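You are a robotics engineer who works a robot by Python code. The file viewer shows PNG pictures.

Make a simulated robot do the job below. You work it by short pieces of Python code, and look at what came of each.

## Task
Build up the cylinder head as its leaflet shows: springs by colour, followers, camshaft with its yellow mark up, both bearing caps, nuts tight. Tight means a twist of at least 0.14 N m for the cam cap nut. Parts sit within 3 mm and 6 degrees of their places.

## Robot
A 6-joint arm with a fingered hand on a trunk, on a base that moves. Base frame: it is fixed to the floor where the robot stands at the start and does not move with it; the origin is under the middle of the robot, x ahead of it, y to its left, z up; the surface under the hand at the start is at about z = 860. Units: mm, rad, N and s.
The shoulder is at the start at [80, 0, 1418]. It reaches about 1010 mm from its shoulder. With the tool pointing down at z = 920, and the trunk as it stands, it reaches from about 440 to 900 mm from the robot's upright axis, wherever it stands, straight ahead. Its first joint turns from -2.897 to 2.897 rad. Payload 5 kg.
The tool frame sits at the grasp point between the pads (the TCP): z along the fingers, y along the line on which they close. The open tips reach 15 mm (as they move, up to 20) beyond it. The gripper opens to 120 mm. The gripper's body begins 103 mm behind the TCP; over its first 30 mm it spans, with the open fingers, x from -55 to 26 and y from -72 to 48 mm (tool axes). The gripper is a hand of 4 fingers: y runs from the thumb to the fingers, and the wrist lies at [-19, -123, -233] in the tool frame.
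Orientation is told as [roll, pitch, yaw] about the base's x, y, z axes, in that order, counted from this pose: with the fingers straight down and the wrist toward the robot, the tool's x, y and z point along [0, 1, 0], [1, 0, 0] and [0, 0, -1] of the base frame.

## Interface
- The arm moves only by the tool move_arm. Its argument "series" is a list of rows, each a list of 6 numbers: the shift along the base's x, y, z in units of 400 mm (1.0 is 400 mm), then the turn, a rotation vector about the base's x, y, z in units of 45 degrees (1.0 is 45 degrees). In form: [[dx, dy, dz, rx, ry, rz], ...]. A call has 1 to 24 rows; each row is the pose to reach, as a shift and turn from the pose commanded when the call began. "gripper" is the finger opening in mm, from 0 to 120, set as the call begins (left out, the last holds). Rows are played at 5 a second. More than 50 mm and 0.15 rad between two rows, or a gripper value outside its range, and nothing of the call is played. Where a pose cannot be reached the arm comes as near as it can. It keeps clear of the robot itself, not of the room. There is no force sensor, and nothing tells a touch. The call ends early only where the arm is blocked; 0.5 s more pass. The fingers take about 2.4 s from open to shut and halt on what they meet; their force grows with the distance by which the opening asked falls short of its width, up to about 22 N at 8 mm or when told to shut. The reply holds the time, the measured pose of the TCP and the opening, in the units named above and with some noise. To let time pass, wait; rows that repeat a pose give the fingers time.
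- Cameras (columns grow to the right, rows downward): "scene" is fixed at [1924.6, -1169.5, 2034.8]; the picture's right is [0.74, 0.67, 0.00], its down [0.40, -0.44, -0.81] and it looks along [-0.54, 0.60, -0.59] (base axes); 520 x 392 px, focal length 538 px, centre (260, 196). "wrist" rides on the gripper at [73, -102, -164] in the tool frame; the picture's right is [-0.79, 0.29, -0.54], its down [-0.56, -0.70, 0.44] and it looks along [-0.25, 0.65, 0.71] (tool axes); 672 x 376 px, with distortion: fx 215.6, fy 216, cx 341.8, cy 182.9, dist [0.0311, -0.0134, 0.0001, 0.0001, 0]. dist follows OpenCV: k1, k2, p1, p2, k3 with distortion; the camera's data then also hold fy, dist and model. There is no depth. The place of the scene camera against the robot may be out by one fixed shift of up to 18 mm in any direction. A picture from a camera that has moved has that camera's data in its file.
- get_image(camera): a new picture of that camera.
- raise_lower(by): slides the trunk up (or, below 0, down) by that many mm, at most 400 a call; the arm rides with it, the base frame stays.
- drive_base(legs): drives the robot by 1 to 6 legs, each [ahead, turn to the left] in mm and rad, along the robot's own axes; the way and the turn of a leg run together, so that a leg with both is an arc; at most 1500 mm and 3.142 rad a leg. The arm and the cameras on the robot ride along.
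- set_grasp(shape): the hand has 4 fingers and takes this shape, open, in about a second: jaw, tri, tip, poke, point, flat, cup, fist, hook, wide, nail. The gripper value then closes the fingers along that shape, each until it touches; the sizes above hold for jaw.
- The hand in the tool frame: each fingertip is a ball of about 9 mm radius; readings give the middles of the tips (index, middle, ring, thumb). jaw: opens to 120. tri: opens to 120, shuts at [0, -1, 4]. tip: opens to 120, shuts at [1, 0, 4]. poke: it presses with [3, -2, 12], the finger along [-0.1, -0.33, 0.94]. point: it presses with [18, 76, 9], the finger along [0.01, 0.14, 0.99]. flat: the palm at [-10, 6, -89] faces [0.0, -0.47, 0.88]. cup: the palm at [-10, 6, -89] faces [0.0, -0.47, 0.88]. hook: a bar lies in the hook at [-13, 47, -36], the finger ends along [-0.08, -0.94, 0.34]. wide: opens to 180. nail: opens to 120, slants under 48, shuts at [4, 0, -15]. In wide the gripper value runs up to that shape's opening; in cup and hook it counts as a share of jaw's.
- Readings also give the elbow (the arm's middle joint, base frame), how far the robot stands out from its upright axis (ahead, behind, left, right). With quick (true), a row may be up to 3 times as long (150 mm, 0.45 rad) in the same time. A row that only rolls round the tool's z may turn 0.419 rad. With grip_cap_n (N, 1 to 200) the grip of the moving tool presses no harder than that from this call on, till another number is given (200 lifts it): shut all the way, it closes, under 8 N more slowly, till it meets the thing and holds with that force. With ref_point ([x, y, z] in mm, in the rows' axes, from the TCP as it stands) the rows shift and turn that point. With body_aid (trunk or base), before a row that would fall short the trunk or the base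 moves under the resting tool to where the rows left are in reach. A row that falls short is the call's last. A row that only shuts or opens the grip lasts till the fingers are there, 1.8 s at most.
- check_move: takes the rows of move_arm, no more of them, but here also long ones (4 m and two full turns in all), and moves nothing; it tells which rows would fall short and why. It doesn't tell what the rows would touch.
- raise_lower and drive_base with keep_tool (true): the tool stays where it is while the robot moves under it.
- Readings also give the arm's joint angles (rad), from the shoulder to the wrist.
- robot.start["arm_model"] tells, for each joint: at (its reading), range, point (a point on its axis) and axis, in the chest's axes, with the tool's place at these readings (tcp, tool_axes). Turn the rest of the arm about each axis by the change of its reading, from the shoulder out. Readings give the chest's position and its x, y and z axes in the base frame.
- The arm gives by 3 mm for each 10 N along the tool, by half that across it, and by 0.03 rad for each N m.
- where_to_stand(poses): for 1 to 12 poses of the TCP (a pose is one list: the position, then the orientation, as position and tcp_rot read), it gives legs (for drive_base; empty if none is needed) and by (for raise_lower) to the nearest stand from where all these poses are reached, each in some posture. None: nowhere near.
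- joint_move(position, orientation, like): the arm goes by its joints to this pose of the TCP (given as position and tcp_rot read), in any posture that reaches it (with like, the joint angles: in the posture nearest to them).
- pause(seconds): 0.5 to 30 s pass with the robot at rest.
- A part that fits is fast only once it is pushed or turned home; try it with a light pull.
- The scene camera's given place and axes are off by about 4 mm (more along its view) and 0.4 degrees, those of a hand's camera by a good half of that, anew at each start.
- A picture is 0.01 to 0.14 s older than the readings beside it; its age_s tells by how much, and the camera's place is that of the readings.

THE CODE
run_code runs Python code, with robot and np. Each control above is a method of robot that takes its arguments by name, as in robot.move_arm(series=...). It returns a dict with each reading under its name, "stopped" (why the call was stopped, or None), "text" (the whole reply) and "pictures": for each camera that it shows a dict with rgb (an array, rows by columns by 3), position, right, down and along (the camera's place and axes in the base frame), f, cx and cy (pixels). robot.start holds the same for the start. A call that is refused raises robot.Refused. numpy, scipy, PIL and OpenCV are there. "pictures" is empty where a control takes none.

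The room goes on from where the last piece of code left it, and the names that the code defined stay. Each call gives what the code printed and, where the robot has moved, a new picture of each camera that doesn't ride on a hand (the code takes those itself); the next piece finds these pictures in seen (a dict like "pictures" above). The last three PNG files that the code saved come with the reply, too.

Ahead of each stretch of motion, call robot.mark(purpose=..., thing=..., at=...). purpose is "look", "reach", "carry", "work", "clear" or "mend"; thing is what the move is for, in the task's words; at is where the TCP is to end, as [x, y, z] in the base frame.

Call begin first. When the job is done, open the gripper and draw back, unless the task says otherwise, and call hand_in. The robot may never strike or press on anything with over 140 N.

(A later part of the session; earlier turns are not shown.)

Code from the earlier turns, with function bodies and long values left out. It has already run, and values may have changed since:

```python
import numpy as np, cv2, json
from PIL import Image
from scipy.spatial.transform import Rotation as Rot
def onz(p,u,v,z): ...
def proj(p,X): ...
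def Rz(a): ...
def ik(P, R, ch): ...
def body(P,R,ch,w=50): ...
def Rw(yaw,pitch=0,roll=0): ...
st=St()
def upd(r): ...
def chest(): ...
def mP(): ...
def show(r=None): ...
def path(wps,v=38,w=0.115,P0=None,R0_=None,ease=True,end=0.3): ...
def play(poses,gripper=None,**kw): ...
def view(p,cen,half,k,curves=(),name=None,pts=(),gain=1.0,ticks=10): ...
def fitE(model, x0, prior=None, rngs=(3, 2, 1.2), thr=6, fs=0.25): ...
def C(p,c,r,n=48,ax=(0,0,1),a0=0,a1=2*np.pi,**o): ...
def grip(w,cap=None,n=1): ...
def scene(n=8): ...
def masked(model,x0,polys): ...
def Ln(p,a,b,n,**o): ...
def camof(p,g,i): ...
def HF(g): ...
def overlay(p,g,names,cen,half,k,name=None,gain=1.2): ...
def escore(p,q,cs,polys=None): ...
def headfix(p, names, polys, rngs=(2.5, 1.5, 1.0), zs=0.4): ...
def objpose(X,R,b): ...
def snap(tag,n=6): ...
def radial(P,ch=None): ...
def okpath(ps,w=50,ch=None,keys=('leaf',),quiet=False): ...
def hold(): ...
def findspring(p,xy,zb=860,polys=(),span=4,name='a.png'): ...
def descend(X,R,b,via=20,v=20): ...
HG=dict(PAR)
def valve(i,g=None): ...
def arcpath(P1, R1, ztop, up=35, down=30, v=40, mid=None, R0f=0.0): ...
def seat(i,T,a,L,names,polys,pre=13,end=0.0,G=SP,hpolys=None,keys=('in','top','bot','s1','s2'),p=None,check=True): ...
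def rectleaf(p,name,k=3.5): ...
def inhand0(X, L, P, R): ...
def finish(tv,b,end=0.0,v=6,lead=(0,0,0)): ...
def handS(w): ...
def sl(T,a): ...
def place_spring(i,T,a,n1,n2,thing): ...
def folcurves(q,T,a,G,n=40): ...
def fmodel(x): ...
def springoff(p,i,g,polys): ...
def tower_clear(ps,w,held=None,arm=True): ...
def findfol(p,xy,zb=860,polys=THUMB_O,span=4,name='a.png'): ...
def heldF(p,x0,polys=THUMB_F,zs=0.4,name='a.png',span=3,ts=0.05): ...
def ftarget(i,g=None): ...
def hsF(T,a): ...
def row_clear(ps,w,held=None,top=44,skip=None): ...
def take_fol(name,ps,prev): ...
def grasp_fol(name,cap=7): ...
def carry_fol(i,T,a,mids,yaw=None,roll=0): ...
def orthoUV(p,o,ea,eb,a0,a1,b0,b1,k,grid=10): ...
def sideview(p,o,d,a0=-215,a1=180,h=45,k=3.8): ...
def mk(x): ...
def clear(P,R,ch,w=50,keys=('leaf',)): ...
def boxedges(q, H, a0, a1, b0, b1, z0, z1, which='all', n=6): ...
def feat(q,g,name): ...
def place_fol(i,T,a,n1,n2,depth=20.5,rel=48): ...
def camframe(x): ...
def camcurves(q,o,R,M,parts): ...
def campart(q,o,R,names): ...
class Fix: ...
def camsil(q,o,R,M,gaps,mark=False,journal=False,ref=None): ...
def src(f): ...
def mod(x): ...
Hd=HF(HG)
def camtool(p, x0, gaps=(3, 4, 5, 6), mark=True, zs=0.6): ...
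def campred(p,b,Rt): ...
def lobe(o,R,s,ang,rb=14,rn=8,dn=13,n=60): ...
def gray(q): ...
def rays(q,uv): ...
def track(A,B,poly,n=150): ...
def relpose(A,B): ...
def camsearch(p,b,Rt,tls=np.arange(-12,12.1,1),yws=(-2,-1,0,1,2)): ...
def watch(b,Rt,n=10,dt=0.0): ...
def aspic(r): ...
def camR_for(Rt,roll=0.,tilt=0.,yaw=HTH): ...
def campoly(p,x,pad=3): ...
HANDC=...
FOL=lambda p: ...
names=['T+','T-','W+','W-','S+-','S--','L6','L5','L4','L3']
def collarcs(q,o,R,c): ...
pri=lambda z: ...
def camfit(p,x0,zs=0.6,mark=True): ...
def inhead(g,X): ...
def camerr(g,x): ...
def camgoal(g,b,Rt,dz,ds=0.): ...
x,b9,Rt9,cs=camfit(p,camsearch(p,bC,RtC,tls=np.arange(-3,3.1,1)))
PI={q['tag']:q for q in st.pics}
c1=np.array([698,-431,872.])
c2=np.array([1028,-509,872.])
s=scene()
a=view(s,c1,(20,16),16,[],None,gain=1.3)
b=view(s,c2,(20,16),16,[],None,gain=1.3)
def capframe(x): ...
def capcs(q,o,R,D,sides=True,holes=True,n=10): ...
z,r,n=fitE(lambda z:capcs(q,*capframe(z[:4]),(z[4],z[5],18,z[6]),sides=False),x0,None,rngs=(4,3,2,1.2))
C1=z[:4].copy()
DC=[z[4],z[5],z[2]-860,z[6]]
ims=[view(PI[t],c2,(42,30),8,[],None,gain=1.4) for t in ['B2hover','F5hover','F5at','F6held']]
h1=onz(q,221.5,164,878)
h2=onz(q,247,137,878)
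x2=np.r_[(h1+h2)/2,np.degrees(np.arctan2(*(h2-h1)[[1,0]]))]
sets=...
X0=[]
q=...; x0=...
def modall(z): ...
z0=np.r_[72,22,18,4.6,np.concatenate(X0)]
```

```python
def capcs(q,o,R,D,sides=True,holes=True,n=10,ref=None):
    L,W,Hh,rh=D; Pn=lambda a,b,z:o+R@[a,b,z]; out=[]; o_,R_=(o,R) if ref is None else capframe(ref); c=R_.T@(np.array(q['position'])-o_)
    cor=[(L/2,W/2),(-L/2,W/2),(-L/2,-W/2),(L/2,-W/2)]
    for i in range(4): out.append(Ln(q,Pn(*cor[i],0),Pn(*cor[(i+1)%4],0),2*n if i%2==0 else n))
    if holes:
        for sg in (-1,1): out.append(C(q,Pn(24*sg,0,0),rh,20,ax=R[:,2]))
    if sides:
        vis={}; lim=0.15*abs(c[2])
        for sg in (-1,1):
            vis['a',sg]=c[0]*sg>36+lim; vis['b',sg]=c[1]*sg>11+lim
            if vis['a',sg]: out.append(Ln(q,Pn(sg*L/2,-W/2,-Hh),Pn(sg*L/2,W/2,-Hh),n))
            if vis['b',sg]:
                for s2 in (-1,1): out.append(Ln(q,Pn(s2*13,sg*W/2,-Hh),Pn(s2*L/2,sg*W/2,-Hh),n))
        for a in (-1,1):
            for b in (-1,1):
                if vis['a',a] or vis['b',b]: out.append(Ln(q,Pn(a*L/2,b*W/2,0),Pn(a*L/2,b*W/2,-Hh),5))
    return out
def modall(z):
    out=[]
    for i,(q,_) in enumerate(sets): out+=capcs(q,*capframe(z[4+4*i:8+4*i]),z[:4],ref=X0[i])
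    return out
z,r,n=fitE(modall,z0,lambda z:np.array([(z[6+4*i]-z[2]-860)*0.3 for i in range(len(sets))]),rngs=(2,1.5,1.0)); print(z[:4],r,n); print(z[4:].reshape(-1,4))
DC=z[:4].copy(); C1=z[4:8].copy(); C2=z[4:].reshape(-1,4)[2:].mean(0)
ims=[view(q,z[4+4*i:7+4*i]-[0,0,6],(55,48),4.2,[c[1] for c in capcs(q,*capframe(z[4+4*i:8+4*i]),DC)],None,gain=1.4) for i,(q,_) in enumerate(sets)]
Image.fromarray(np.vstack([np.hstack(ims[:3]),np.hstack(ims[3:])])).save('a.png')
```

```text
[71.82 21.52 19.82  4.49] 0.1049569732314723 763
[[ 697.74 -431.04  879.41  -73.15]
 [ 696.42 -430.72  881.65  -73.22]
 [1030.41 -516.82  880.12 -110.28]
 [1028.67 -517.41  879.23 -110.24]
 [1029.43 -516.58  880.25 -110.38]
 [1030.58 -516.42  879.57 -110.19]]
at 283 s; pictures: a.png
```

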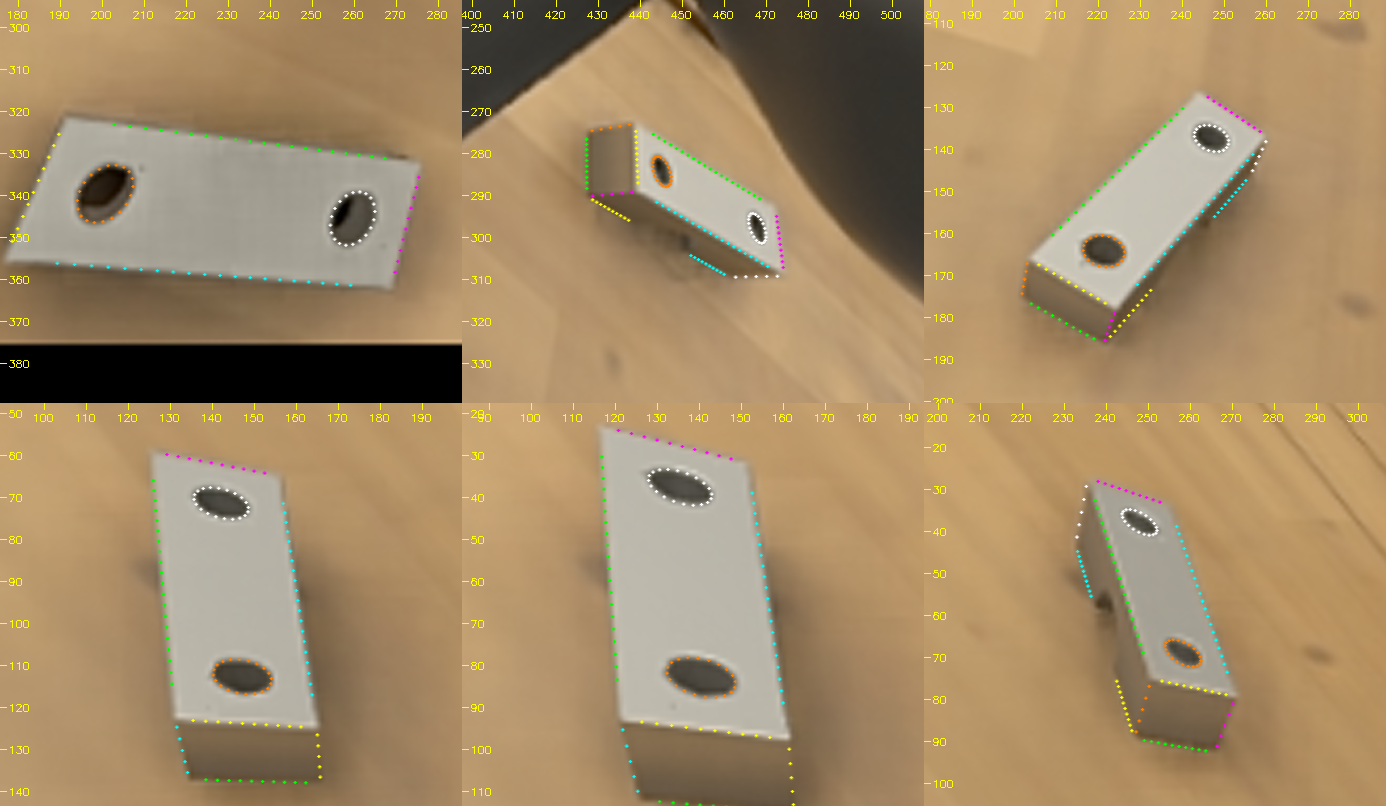

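```python
DC=np.array([71.9,21.6,19.9,4.5]); C1=np.array([697.7,-431.0,879.9,-73.15]); C2=np.array([1029.8,-516.8,879.9,249.7])
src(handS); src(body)
Rc=Rw(C1[3],0)
Pt=C1[:3]+[0,0,-3+48]
ps=path([(st.P+[0,0,45],st.R),(st.P+[-45,-45,78],Rw(-8,-1)),(Pt+[50,70,70],Rw(-62,0)),(Pt,Rc)],v=42)
print(okpath(ps,50)); print(tower_clear(ps,50))
print([np.round(ik(a,b,chest()),2) for a,b in ps[-1:]], ik(C1[:3],Rc,chest()))
```

```text
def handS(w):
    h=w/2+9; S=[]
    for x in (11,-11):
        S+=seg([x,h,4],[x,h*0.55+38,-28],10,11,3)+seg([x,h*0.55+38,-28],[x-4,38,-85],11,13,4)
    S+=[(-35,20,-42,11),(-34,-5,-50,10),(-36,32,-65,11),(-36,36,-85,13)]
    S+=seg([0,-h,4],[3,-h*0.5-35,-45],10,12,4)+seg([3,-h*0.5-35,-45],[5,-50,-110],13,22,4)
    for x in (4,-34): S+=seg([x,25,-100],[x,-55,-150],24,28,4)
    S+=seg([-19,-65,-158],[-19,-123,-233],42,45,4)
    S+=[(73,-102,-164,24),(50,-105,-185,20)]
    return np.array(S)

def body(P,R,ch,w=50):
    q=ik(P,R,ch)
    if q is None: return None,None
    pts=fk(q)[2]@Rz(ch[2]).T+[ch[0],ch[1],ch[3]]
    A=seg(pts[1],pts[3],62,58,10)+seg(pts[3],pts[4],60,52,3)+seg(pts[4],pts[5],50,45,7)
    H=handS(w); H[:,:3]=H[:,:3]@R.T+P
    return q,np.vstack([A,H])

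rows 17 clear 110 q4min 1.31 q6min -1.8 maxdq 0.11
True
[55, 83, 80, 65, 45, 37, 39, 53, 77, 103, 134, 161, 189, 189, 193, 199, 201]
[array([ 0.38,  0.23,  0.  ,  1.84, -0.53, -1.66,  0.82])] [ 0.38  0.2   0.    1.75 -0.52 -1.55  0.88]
at 283 s; pictures: none, as the robot has not moved
```

```python
robot.mark(purpose='clear',thing='camshaft',at=[float(a) for a in mP()+[0,0,45]])
grip(52); show()
p=snap('camrel')
x,b9,Rt9,cs=camfit(p,campred(p,b9,Rt9))
g=headfix(p,names,campoly(p,x)+[HANDC]+FOL(p),rngs=(4,2.5,1.5,1.0)); camerr(g,x)
view(p,(300,190),(215,155),3.2,cs,'b.png',gain=1.3)
if abs(x[5])<3 and st.last['gripper_width']>48:
    play(ps[:3])
    robot.mark(purpose='reach',thing='bearing cap',at=[float(a) for a in C1[:3]+[0,0,-3]])
    play(ps[3:]); 
    upd(robot.set_grasp(shape='tip')); show()
    p=snap('C1hover')
    Image.fromarray(cv2.resize(p['rgb'],None,fx=2,fy=2,interpolation=cv2.INTER_CUBIC)).save('a.png')
```

```text
t 285.1 stop None pos [958.0, -94.8, 1003.2] rot [ 0.23 -1.95  4.53] w 52.6 err [-2.46  0.34  0.19] [ 0.39  0.43 -0.27] chest [ 134.1  -196.9     0.09 1415.1 ]
  tips [[11.0, 35.5, 5.1], [-10.9, 35.9, 5.0], [-33.0, -8.1, -66.2], [0.0, -36.1, 3.2]] q [-0.014, 0.698, 0.0, 1.293, -0.014, -1.311, 0.023]
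cam [ 953.33  -60.34 1005.17    3.83    0.16   -2.04] res 0.209 155 tool [-0.27 -2.3  -1.95] [0.7 0.1]
res [('camrel', 91, 0.12)]
head [953.94, -60.59, 945.32, 3.78]
  collar gap (s,b,z) [-148.91   -0.46   59.44]  + journal [150.29  -0.72  60.26] roll -2.04
t 290.4 stop None pos [694.1, -432.1, 926.9] rot [  0.06   0.06 -73.05] w 108.0 err [-3.6 -1.1  2. ] [ 0.07 -0.04  0.1 ] chest [ 134.4  -195.6     0.09 1415.  ]
  tips [[0.8, 68.1, 2.4], [-11.7, -4.4, -53.2], [-33.0, -8.1, -66.2], [-0.5, -68.4, 2.1]] q [0.386, 0.227, 0.0, 1.852, -0.524, -1.665, 0.815]
at 290 s; pictures: scene, b.png, a.png
```

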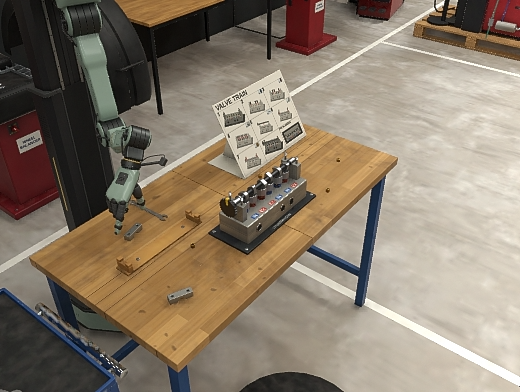

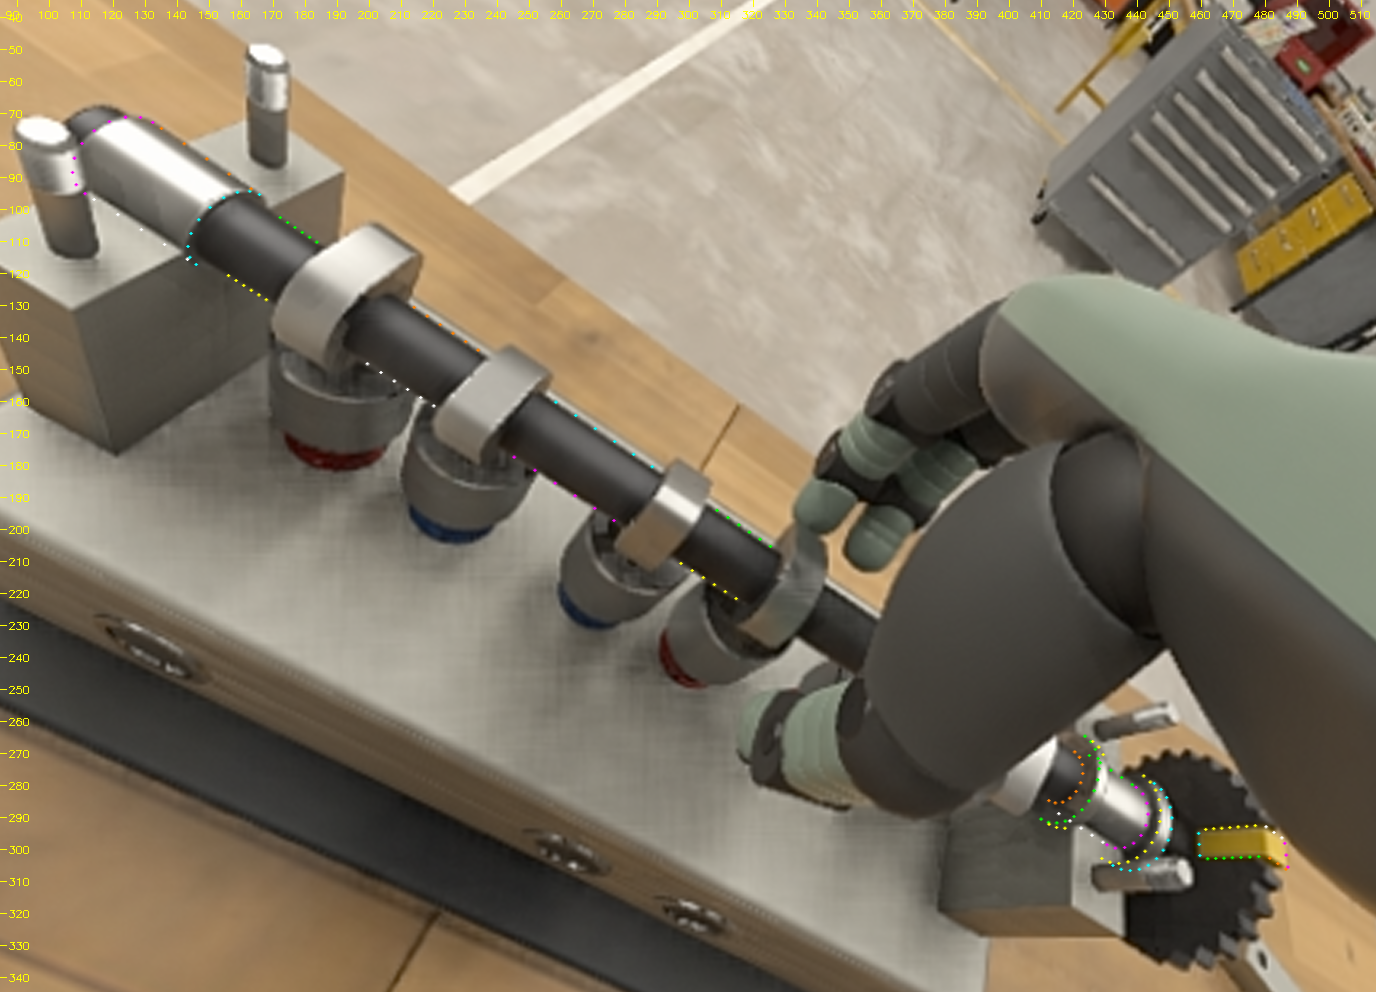

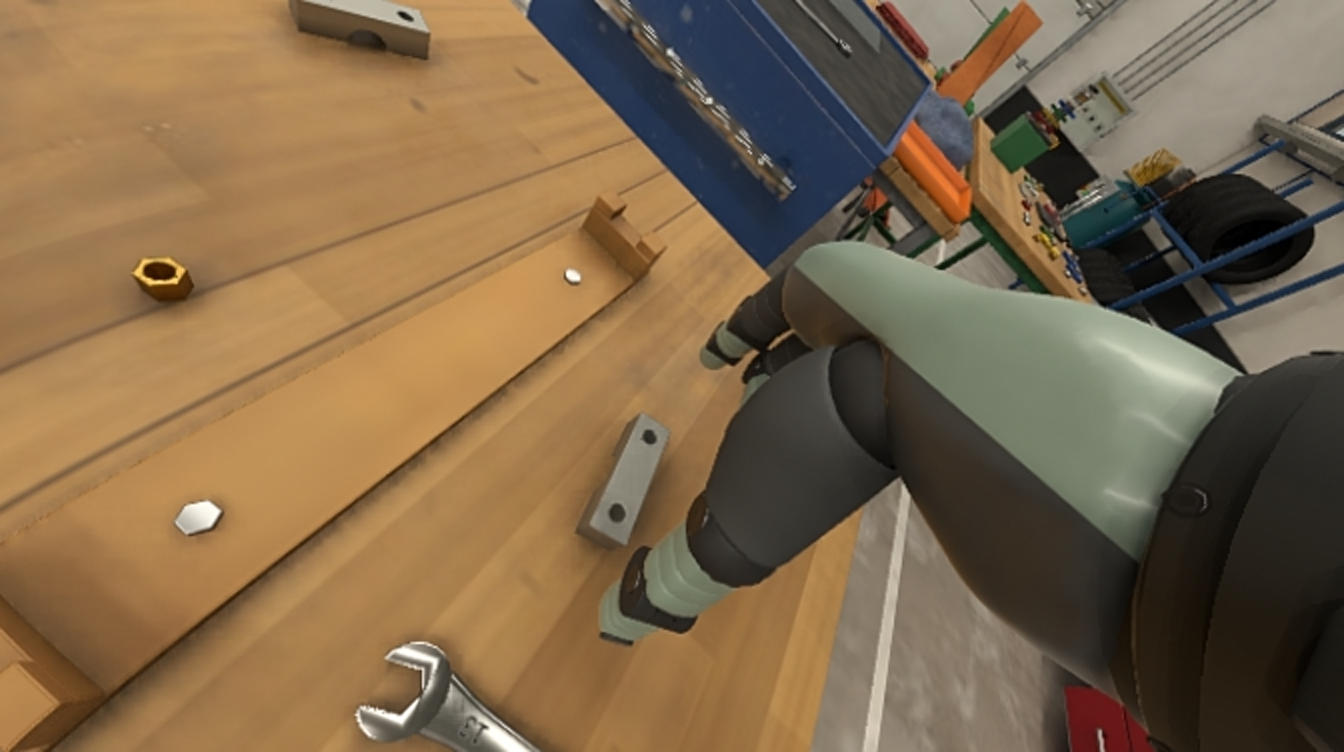

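```python
def capfit(p,x0,zs=0.5,polys=(),search=4,full=False,ts=1.0,quiet=False):
    x0=np.array(x0,float); best=None
    for dx in np.arange(-search,search+.1,1):
        for dy in np.arange(-search,search+.1,1):
            xx=x0.copy(); xx[:2]+=[dx,dy]; sc=escore(p,p,[(c[1],c[2]) for c in capcs(p,*capframe(xx),DC,n=4,ref=x0)]).mean()
            if best is None or sc>best[0]: best=(sc,xx)
    mod=masked(lambda x:capcs(p,*capframe(x),DC,ref=x0),best[1],polys)
    pri=lambda x:np.r_[(x[2]-x0[2])/zs*0.3,(x[4:]-x0[4:])/ts*0.1]
    x,r,n=fitE(mod,best[1],pri,rngs=(2,1.5,1.0)); o,R=capframe(x); b=p['R'].T@(o-p['P']); Rt=p['R'].T@R
    if not quiet: print('cap',x.round(2),'res',round(r,3),n,'| tool',b.round(2),'long',np.degrees(Rt[[0,2],0]).round(2),'up',np.degrees(Rt[:2,2]).round(2))
    return x,b,Rt,[c[1] for c in mod(x)]
x,b,Rt,cs=capfit(p,C1); C1=x
view(p,C1[:3],(50,45),10,cs,'a.png',gain=1.4)
BC=np.array([0.3,0,-3.0])
P1,R1=objpose(C1[:3],Rw(C1[3],0),BC)
ps=path([(P1+[0,0,20],R1),(P1,R1)],v=16); print(okpath(ps,90),P1-st.P)
play(ps,gripper=88); show()
p=snap('C1at')
x,b,Rt,cs=capfit(p,C1,search=2)
view(p,C1[:3],(65,60),8,cs,'b.png',gain=1.4)
```

```text
cap [ 698.21 -432.09  881.5   -73.02] res 0.098 143 | tool [ 3.89  1.23 45.41] long [ 0.04 -0.06] up [ 0.06 -0.06]
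rows 6 clear 107 q4min 1.73 q6min -1.65 maxdq 0.03
True [  3.82  -0.07 -48.4 ]
t 291.9 stop None pos [698.9, -430.3, 878.4] rot [ -0.06   0.17 -73.05] w 85.3 err [-2.62  0.77  1.9 ] [0.22 0.07 0.06] chest [ 134.3  -195.7     0.09 1415.  ]
  tips [[0.0, 51.8, 5.1], [-12.9, -3.9, -55.7], [-33.0, -8.1, -66.2], [0.0, -52.9, 3.2]] q [0.384, 0.201, 0.0, 1.74, -0.522, -1.548, 0.885]
cap [ 698.33 -429.98  880.78  -73.12] res 0.114 129 | tool [-0.45 -0.48 -2.38] long [-0.06 -0.17] up [-0.06 -0.17]
at 292 s; pictures: scene, a.png, b.png
```

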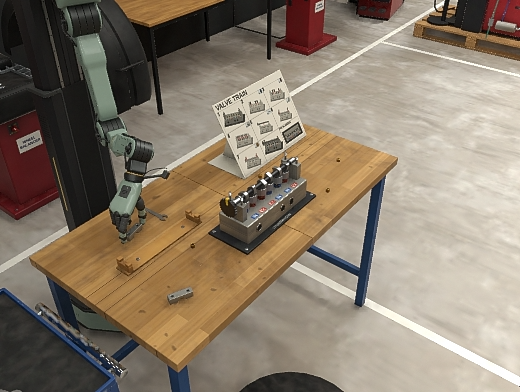

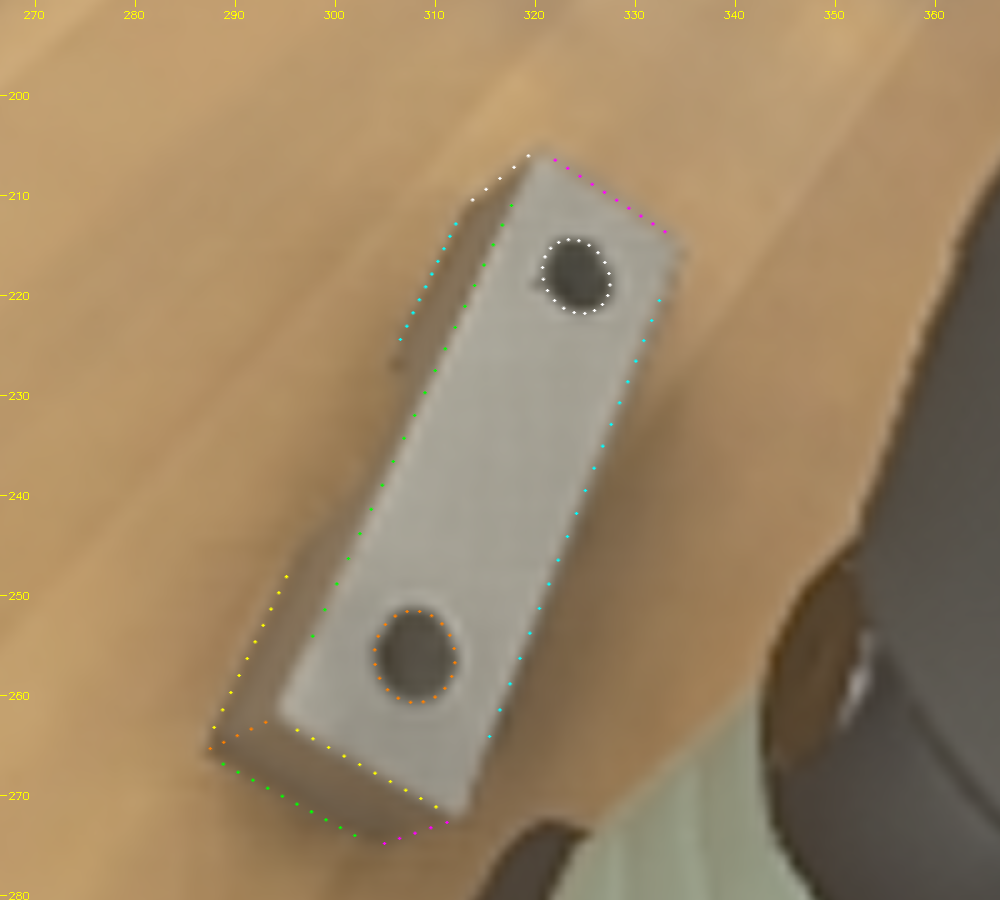

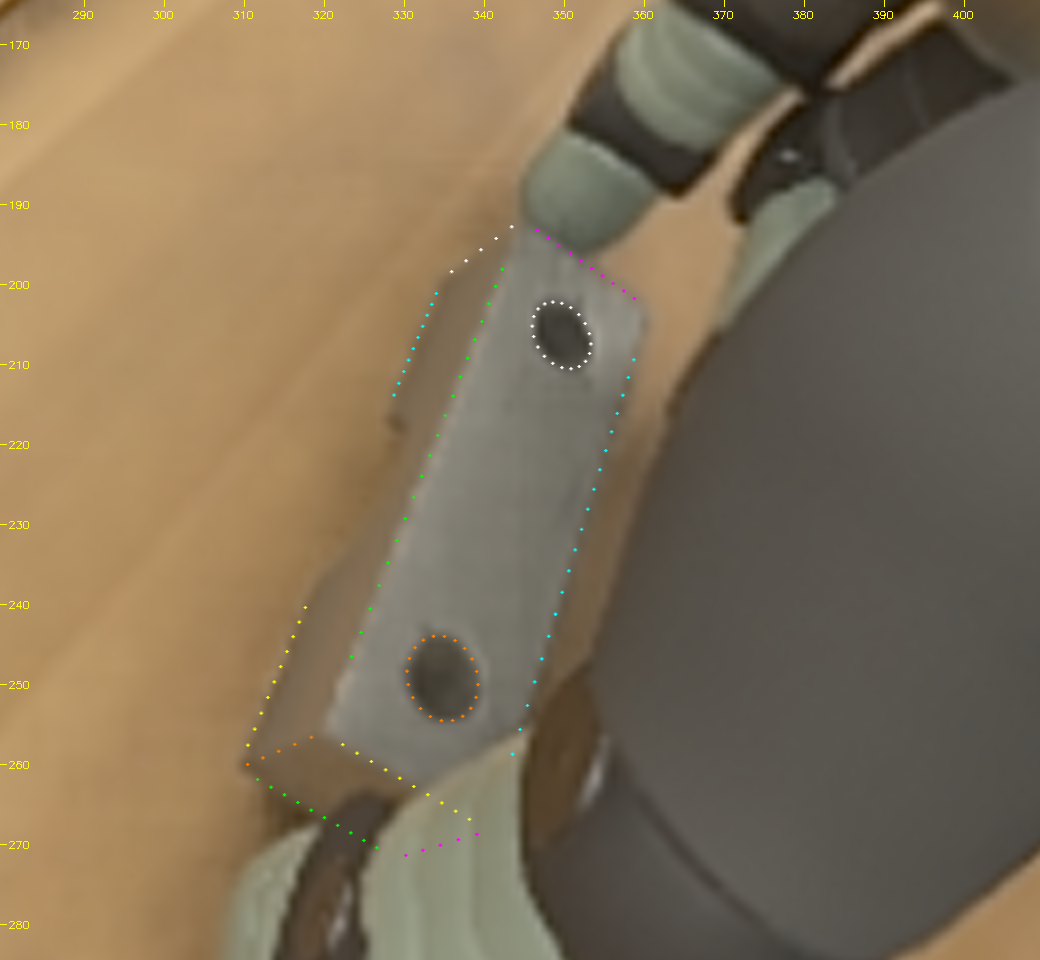

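```python
grip(0,cap=12); show()
p=snap('C1held')
view(p,C1[:3],(65,60),8,[],'b.png',gain=1.4)
```

```text
t 293.4 stop None pos [699.1, -430.4, 878.8] rot [  0.06   0.06 -73.05] w 66.1 err [-2.42  0.67  2.3 ] [ 0.14 -0.08  0.06] chest [ 134.3  -195.7     0.09 1415.  ]
  tips [[-0.1, 42.4, 4.1], [-11.2, -4.1, -61.5], [-33.6, -7.9, -71.2], [0.3, -43.4, 3.8]] q [0.384, 0.201, 0.0, 1.74, -0.522, -1.548, 0.885]
at 293 s; pictures: scene, b.png
```

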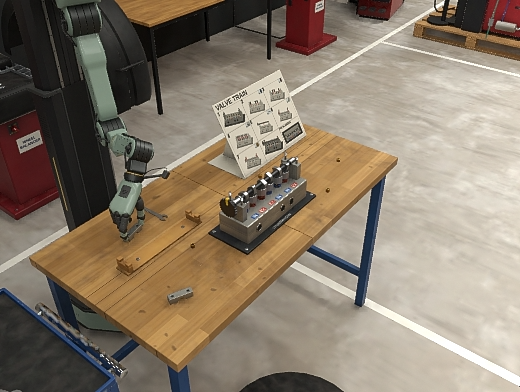

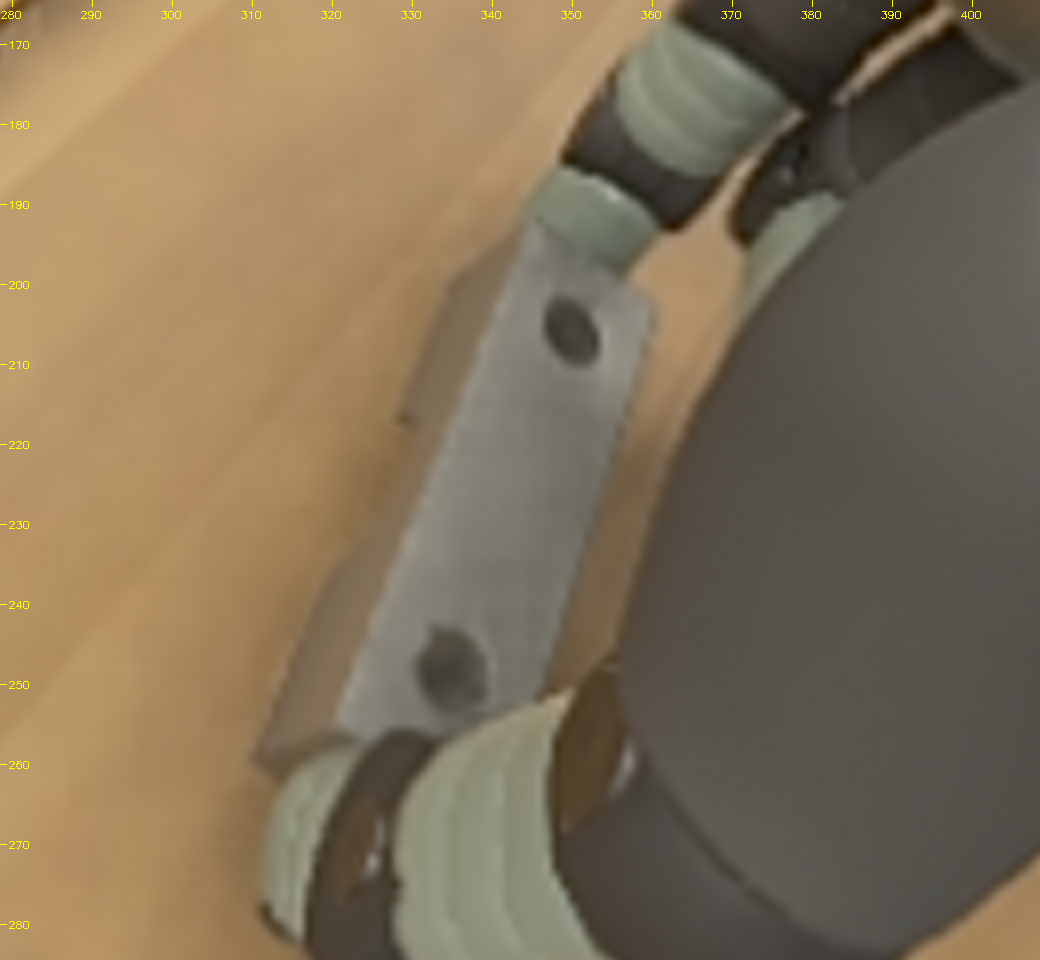

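```python
THUMB_C=[(308,262),(322,255),(331,254),(348,247),(356,244),(358,225),(420,225),(420,300),(308,300)]
x,bK,RtK,cs=capfit(p,C1,search=1,polys=[THUMB_C])
def capgoal(g,sg,b,Rt,dz,yaw=None):
    yaw=g['hth'] if yaw is None else yaw
    return objpose(HF(g)(sg*150,0,59.5+DC[2]+dz),Rz(np.radians(yaw))@Rt.T,b)
P1,R1=capgoal(HG,-1,bK,RtK,28.2+12)
robot.mark(purpose='carry',thing='bearing cap',at=[float(a) for a in Hd(-150,0,76.5)])
ps=path([(st.P+[0,0,45],st.R),(st.P+[60,55,150],Rw(-52,0)),(P1+[-55,-30,22],Rw(-3,0)),(P1+[0,0,9],R1),(P1,R1)],v=40)
heldK=np.array([[0,y,7,15] for y in np.arange(-27,28,9)])
print(okpath(ps,70)); print(tower_clear(ps,70,heldK)); print(np.round([a for a,_ in ps][-7:]))
play(ps); show()
p=snap('C1over')
Image.fromarray(cv2.resize(p['rgb'],None,fx=2,fy=2,interpolation=cv2.INTER_CUBIC)).save('a.png')
```

```text
cap [ 698.72 -430.84  880.84  -73.22] res 0.113 110 | tool [-0.49  0.31 -2.04] long [-0.16 -0.06] up [ 0.06 -0.06]
rows 17 clear 108 q4min 1.29 q6min -1.78 maxdq 0.15
True
[187, 195, 203, 207, 211, 201, 186, 164, 141, 119, 95, 71, 50, 34, 24, 16, 5]
[[ 841. -297. 1072.]
 [ 860. -280. 1078.]
 [ 883. -261. 1082.]
 [ 911. -241. 1083.]
 [ 944. -222. 1080.]
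 [ 964. -212. 1072.]
 [ 965. -211. 1061.]]
t 297.2 stop None pos [963.4, -212.0, 1061.9] rot [-0.06  0.23  4.18] w 66.2 err [-1.89 -0.86  0.55] [0.02 0.09 0.08] chest [ 134.3  -195.7     0.09 1415.  ]
  tips [[1.8, 42.4, 5.1], [-11.8, -2.9, -68.8], [-33.1, -4.9, -78.4], [0.3, -43.4, 3.8]] q [0.168, 0.796, 0.0, 1.302, 0.091, -1.461, -0.129]
at 297 s; pictures: scene, a.png
```

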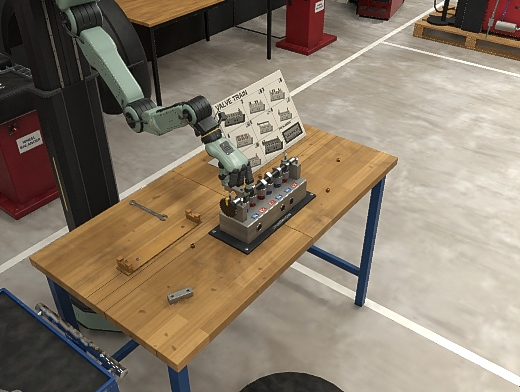

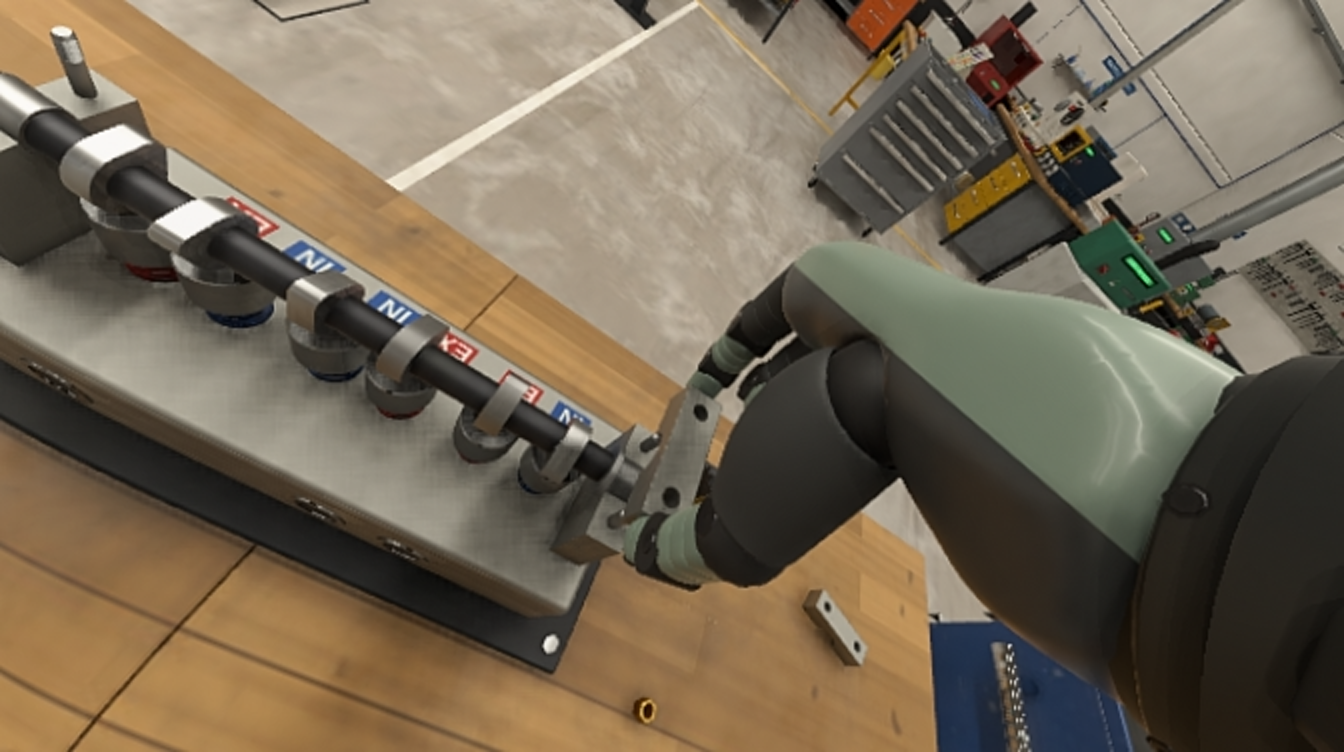

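```python
def cappred(p,b,Rt):
    R=p['R']@Rt; e=Rot.from_matrix(R).as_euler('ZYX',degrees=True); return np.r_[p['P']+p['R']@b,e[0],e[1],e[2]]
def capframe(x):   # x: top centre xyz, yaw of the long axis, [tilt about across, tilt about long]
    R=Rz(np.radians(x[3]))
    if len(x)>4: R=Rot.from_euler('ZYX',x[3:6],degrees=True).as_matrix()
    return np.array(x[:3],float),R
def cappoly(p,x,pad=1.5):
    o,R=capframe(x); pts=[o+R@[a*(36+pad),b*(11+pad),z] for a in (-1,1) for b in (-1,1) for z in (pad,-20-pad)]
    return cv2.convexHull(proj(p,pts).astype(np.float32)).reshape(-1,2)
def seatedcam(g): return np.r_[HF(g)(0,0,59.7),g['hth'],0,0]
def caperr(g,x):
    o,R=capframe(x); print('  holes at the cap bottom (s,b,z)',[inhead(g,o+R@[a,0,-DC[2]]).round(2).tolist() for a in (-24,24)])
HAND_T=[(308,262),(331,254),(356,244),(358,215),(342,192),(352,165),(400,118),(430,118),(672,170),(672,376),(570,376),(480,290),(445,235),(385,296),(345,298),(310,285)]
x,bK2,RtK2,cs=capfit(p,cappred(p,bK,RtK),search=1,polys=[THUMB_C],zs=0.3)
names=['T+','T-','W+','W-','S++','S--','S-+','L6','L5','L4','L3','L2','L1']
polys=campoly(p,seatedcam(HG),pad=2)+[HAND_T,cappoly(p,x)]+FOL(p)
g=headfix(p,names,polys,rngs=(3,2,1.5,1.0)); caperr(g,x)
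q=camof(p,g,p['id'])
view(p,(320,240),(52,52),10,[np.concatenate([c[1] for n in names for c in feat(q,g,n)]),np.concatenate(cs)],'a.png',gain=1.5)
view(p,(320,240),(52,52),10,[],'c.png',gain=1.5)
overlay(p,g,names,(140,120),(140,120),4.5,'b.png')
```

```text
cap [ 962.22 -211.43 1066.65    3.4     1.72   -0.18] res 0.108 110 | tool [ 0.65 -1.15 -4.75] long [-0.78  1.49] up [0.1  1.49]
res [('C1over', 126, 0.19)]
head [953.33, -62.41, 945.12, 4.07]
  holes at the cap bottom (s,b,z) [[-149.05, -26.29, 102.35], [-149.61, 21.68, 100.91]]
at 297 s; pictures: a.png, c.png, b.png
```

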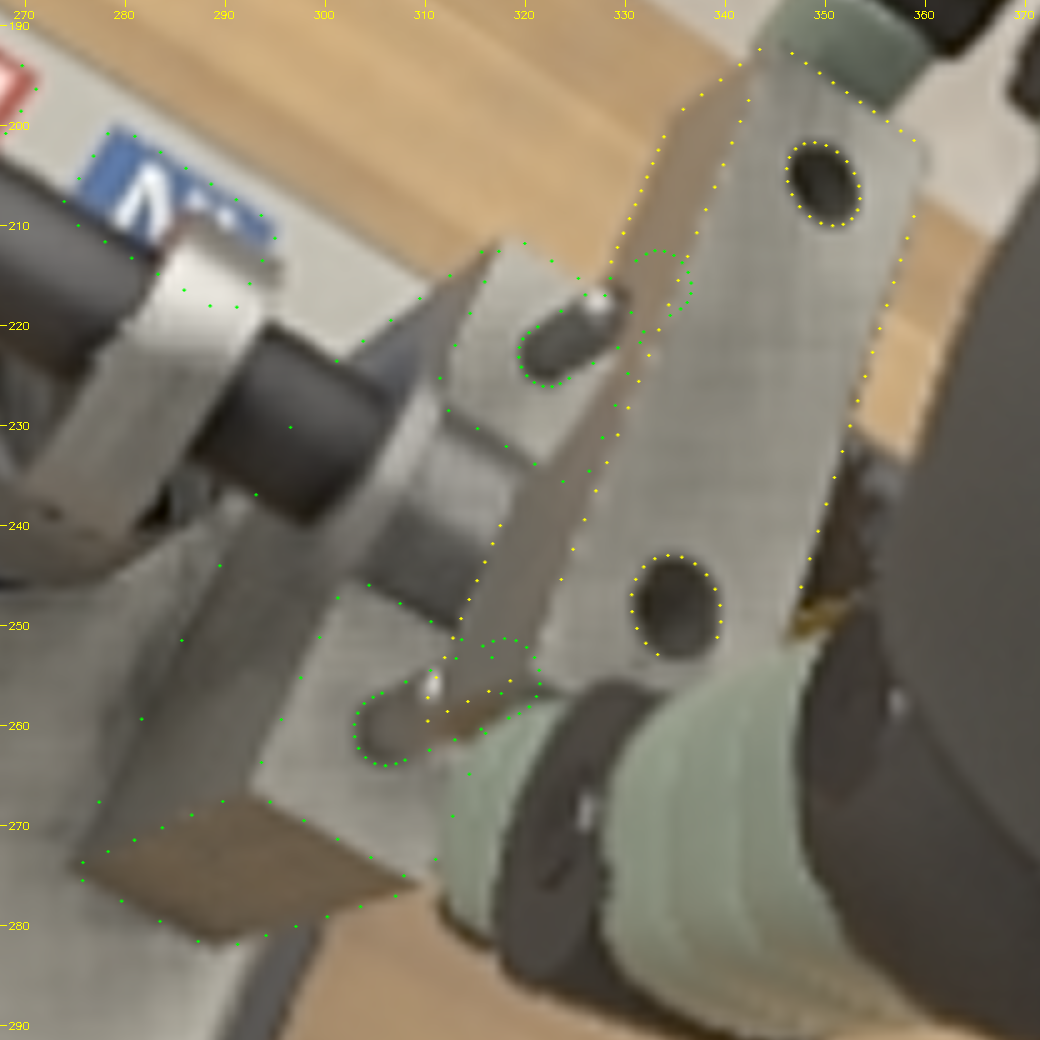

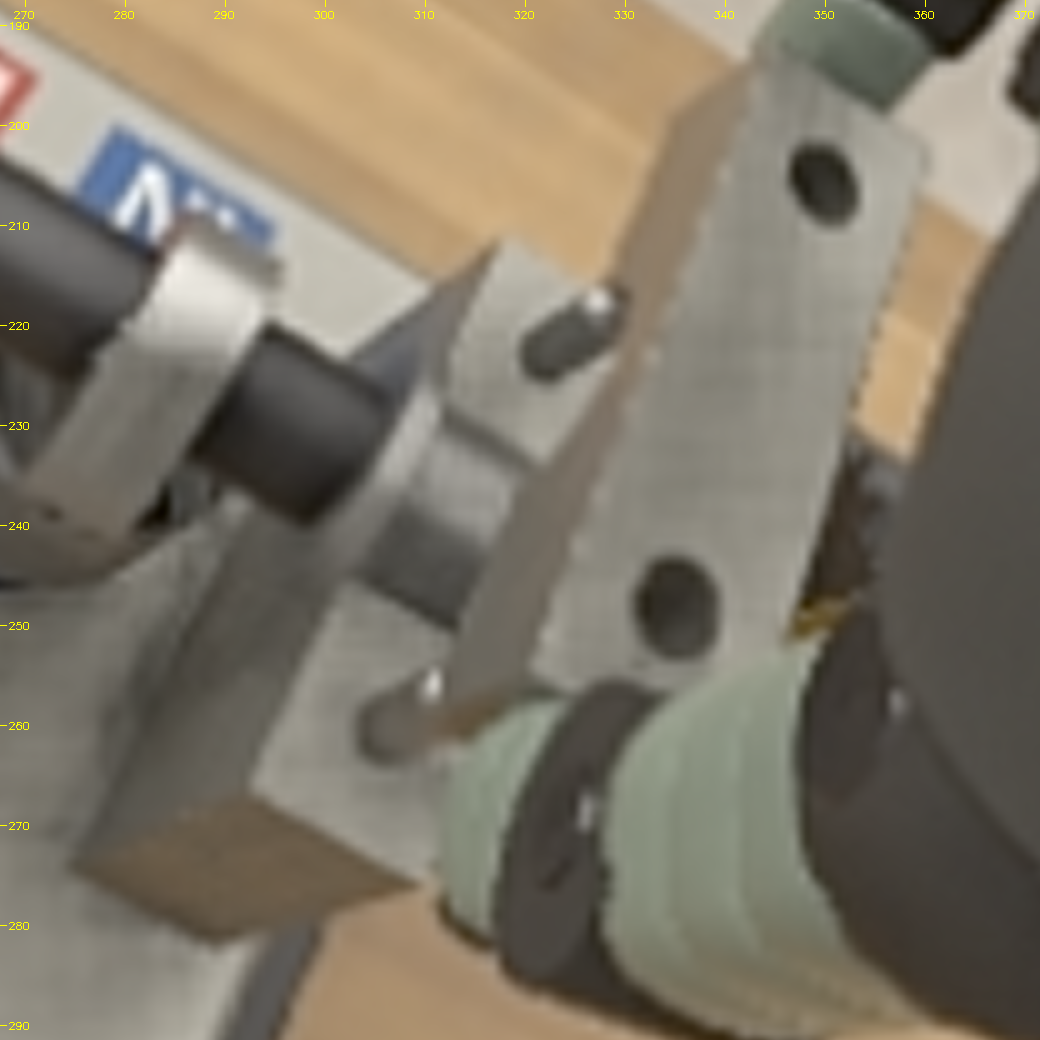

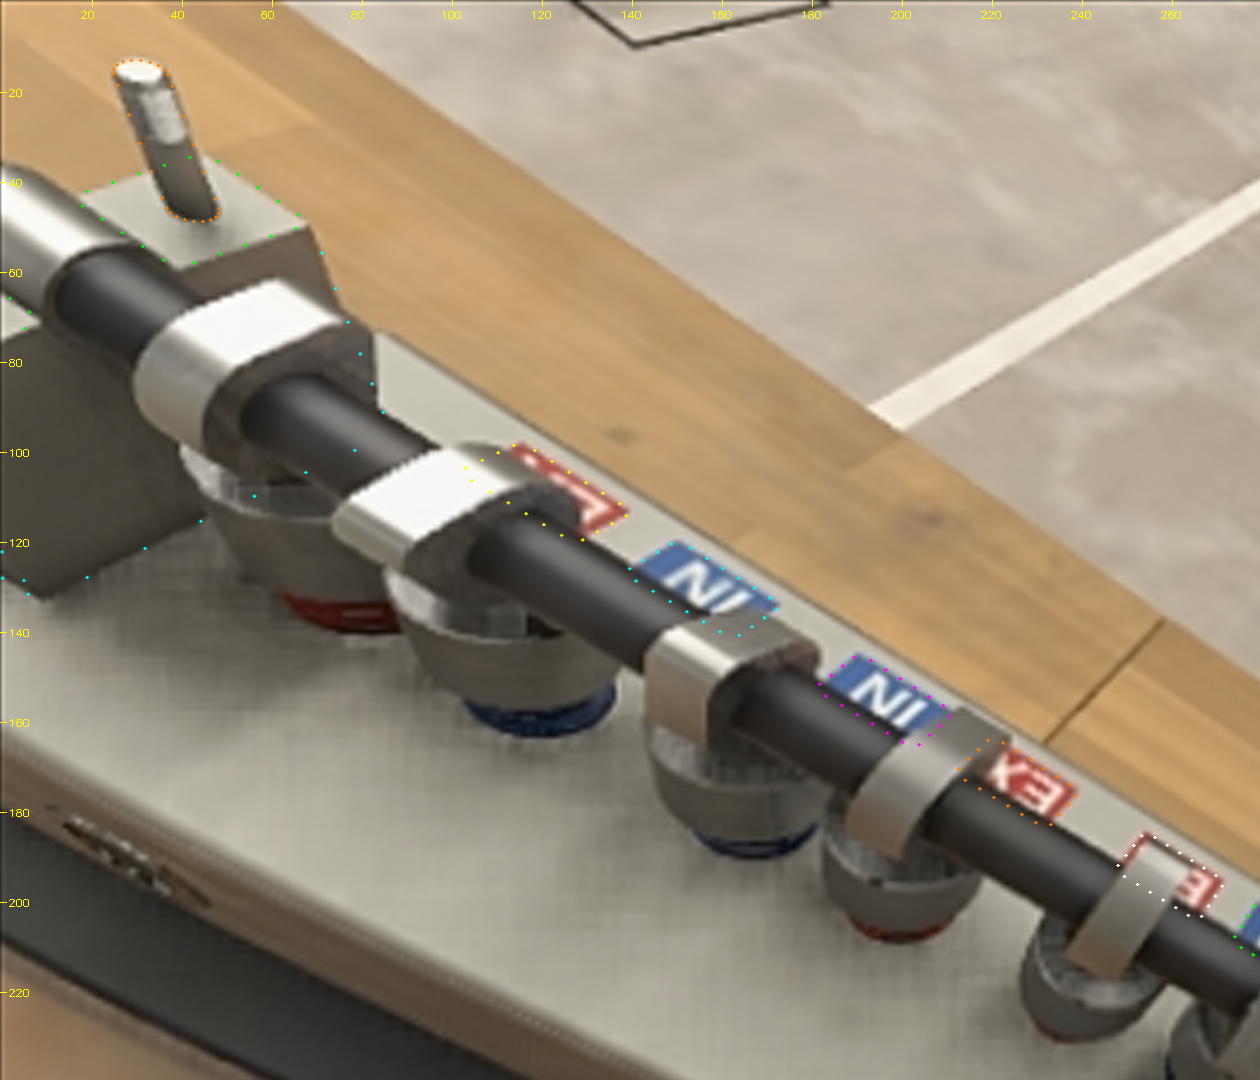

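```python
PI={q['tag']:q for q in st.pics}
def hole2d(q,o,R):
    out=[]
    for sg in (-1,1):
        f=lambda d:[C(q,o+R@[24*sg+d[0],d[1],0],d[2],28,ax=R[:,2])]
        d,r,n=fitE(f,[0,0,4.5],None,rngs=(1.5,1.0)); out.append(np.r_[proj(q,o+R@[24*sg+d[0],d[1],0])[0],d[2]])
    return np.array(out)
for t in ('C1at','C1held','C1over'):
    q=PI[t]; print(t,hole2d(q,*capframe(cappred(q,bK,RtK))).round(2).tolist())
    for zs in (0.05,3):
        capfit(q,cappred(q,bK,RtK),search=0,polys=[THUMB_C],zs=zs,ts=0.02)
a=view(PI['C1held'],(335,230),(32,45),10,[],None,gain=1.4);b=view(PI['C1over'],(335,230),(32,45),10,[],None,gain=1.4)
Image.fromarray(np.hstack([a,b])).save('a.png')
```

```text
C1at [[334.97, 249.32, 4.54], [349.88, 206.4, 4.49]]
cap [ 698.29 -430.18  880.45  -73.17    0.11   -0.11] res 0.105 110 | tool [-0.55 -0.3  -2.04] long [-0.12 -0.06] up [ 0.05 -0.06]
cap [ 698.38 -429.85  880.9   -73.2     0.12   -0.12] res 0.108 109 | tool [-0.37 -0.59 -2.5 ] long [-0.14 -0.06] up [ 0.06 -0.05]
C1held [[335.02, 248.42, 4.48], [350.01, 206.03, 4.47]]
cap [ 698.72 -430.86  880.84  -73.25    0.     -0.  ] res 0.109 111 | tool [-0.49  0.32 -2.04] long [-0.2  -0.06] up [ 0.06 -0.06]
cap [ 698.68 -431.03  880.62  -73.24   -0.     -0.  ] res 0.112 111 | tool [-0.58  0.48 -1.82] long [-0.19 -0.06] up [ 0.06 -0.06]
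C1over [[335.28, 248.38, 4.5], [349.98, 205.87, 4.46]]
cap [ 963.94 -212.44 1063.94    4.13    0.18   -0.11] res 0.189 110 | tool [-0.48  0.5  -2.04] long [-0.05 -0.05] up [ 0.05 -0.04]
cap [ 963.78 -212.35 1064.19    4.12    0.19   -0.11] res 0.191 111 | tool [-0.38  0.34 -2.29] long [-0.07 -0.04] up [ 0.05 -0.04]
at 297 s; pictures: a.png
```

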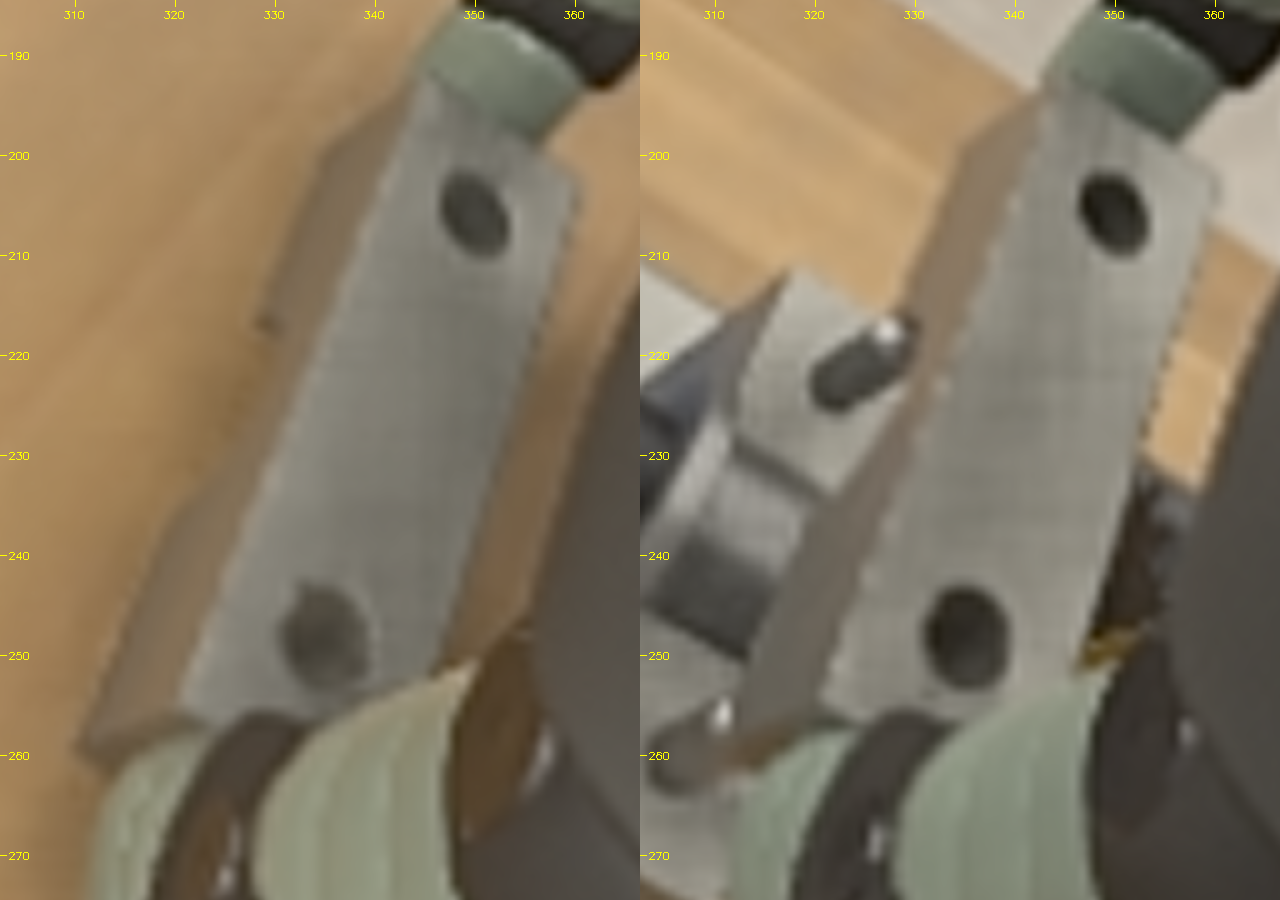

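```python
def capstep(tag,b,Rt,names,show_=True,extra=[]):
    p=snap(tag)
    x,b2,Rt2,cs=capfit(p,cappred(p,b,Rt),search=1,polys=[THUMB_C],zs=0.15,ts=0.05)
    print('  holes px',hole2d(p,*capframe(x))[:,:2].round(2).tolist())
    polys=campoly(p,seatedcam(HG),pad=2)+[HAND_T,cappoly(p,x)]+FOL(p)+extra
    g=headfix(p,names,polys,rngs=(3,2,1.5,1.0)); caperr(g,x); q=camof(p,g,p['id'])
    view(p,(325,235),(52,52),10,[np.concatenate([c[1] for n in names for c in feat(q,g,n)]),np.concatenate(cs)],'a.png',gain=1.5)
    return p,g,x,b2,Rt2
x,bK,RtK,cs=capfit(p,cappred(p,bK,RtK),search=0,polys=[THUMB_C],zs=0.15,ts=0.05); caperr(g,x)
P1,R1=capgoal(g,-1,bK,RtK,28.2+3); print(P1-st.P,Rot.from_matrix(R1@st.R.T).as_rotvec(degrees=True))
play(path([(P1,R1)],v=5)); show()
p,g,x,bK,RtK=capstep('C1low',bK,RtK,names)
```

```text
cap [ 963.94 -212.44 1063.96    4.1     0.25   -0.06] res 0.195 110 | tool [-0.48  0.5  -2.06] long [-0.08  0.02] up [0.01 0.02]
  holes at the cap bottom (s,b,z) [[-150.43, -24.15, 99.04], [-150.41, 23.85, 98.83]]
[ 0.05  0.41 -8.24] [ 0.08 -0.25 -0.03]
t 298.3 stop None pos [964.6, -209.6, 1053.4] rot [0.   0.11 4.07] w 66.2 err [-0.74  1.14  0.29] [-0.    0.22 -0.01] chest [ 134.5  -195.7     0.09 1415.  ]
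  tips [[1.8, 42.4, 5.1], [-11.8, -2.9, -68.8], [-33.1, -4.9, -78.4], [0.3, -43.4, 3.8]] q [0.168, 0.784, 0.0, 1.297, 0.089, -1.442, -0.129]
cap [ 965.12 -210.02 1055.49    3.92    0.21    0.03] res 0.187 112 | tool [-0.46  0.48 -2.09] long [-0.15  0.09] up [-0.03  0.09]
  holes px [[335.3, 248.37], [349.97, 205.88]]
res [('C1low', 113, 0.19)]
head [954.17, -60.27, 945.2, 4.08]
  holes at the cap bottom (s,b,z) [[-150.07, -23.81, 90.48], [-150.21, 24.19, 90.31]]
at 298 s; pictures: scene, a.png
```

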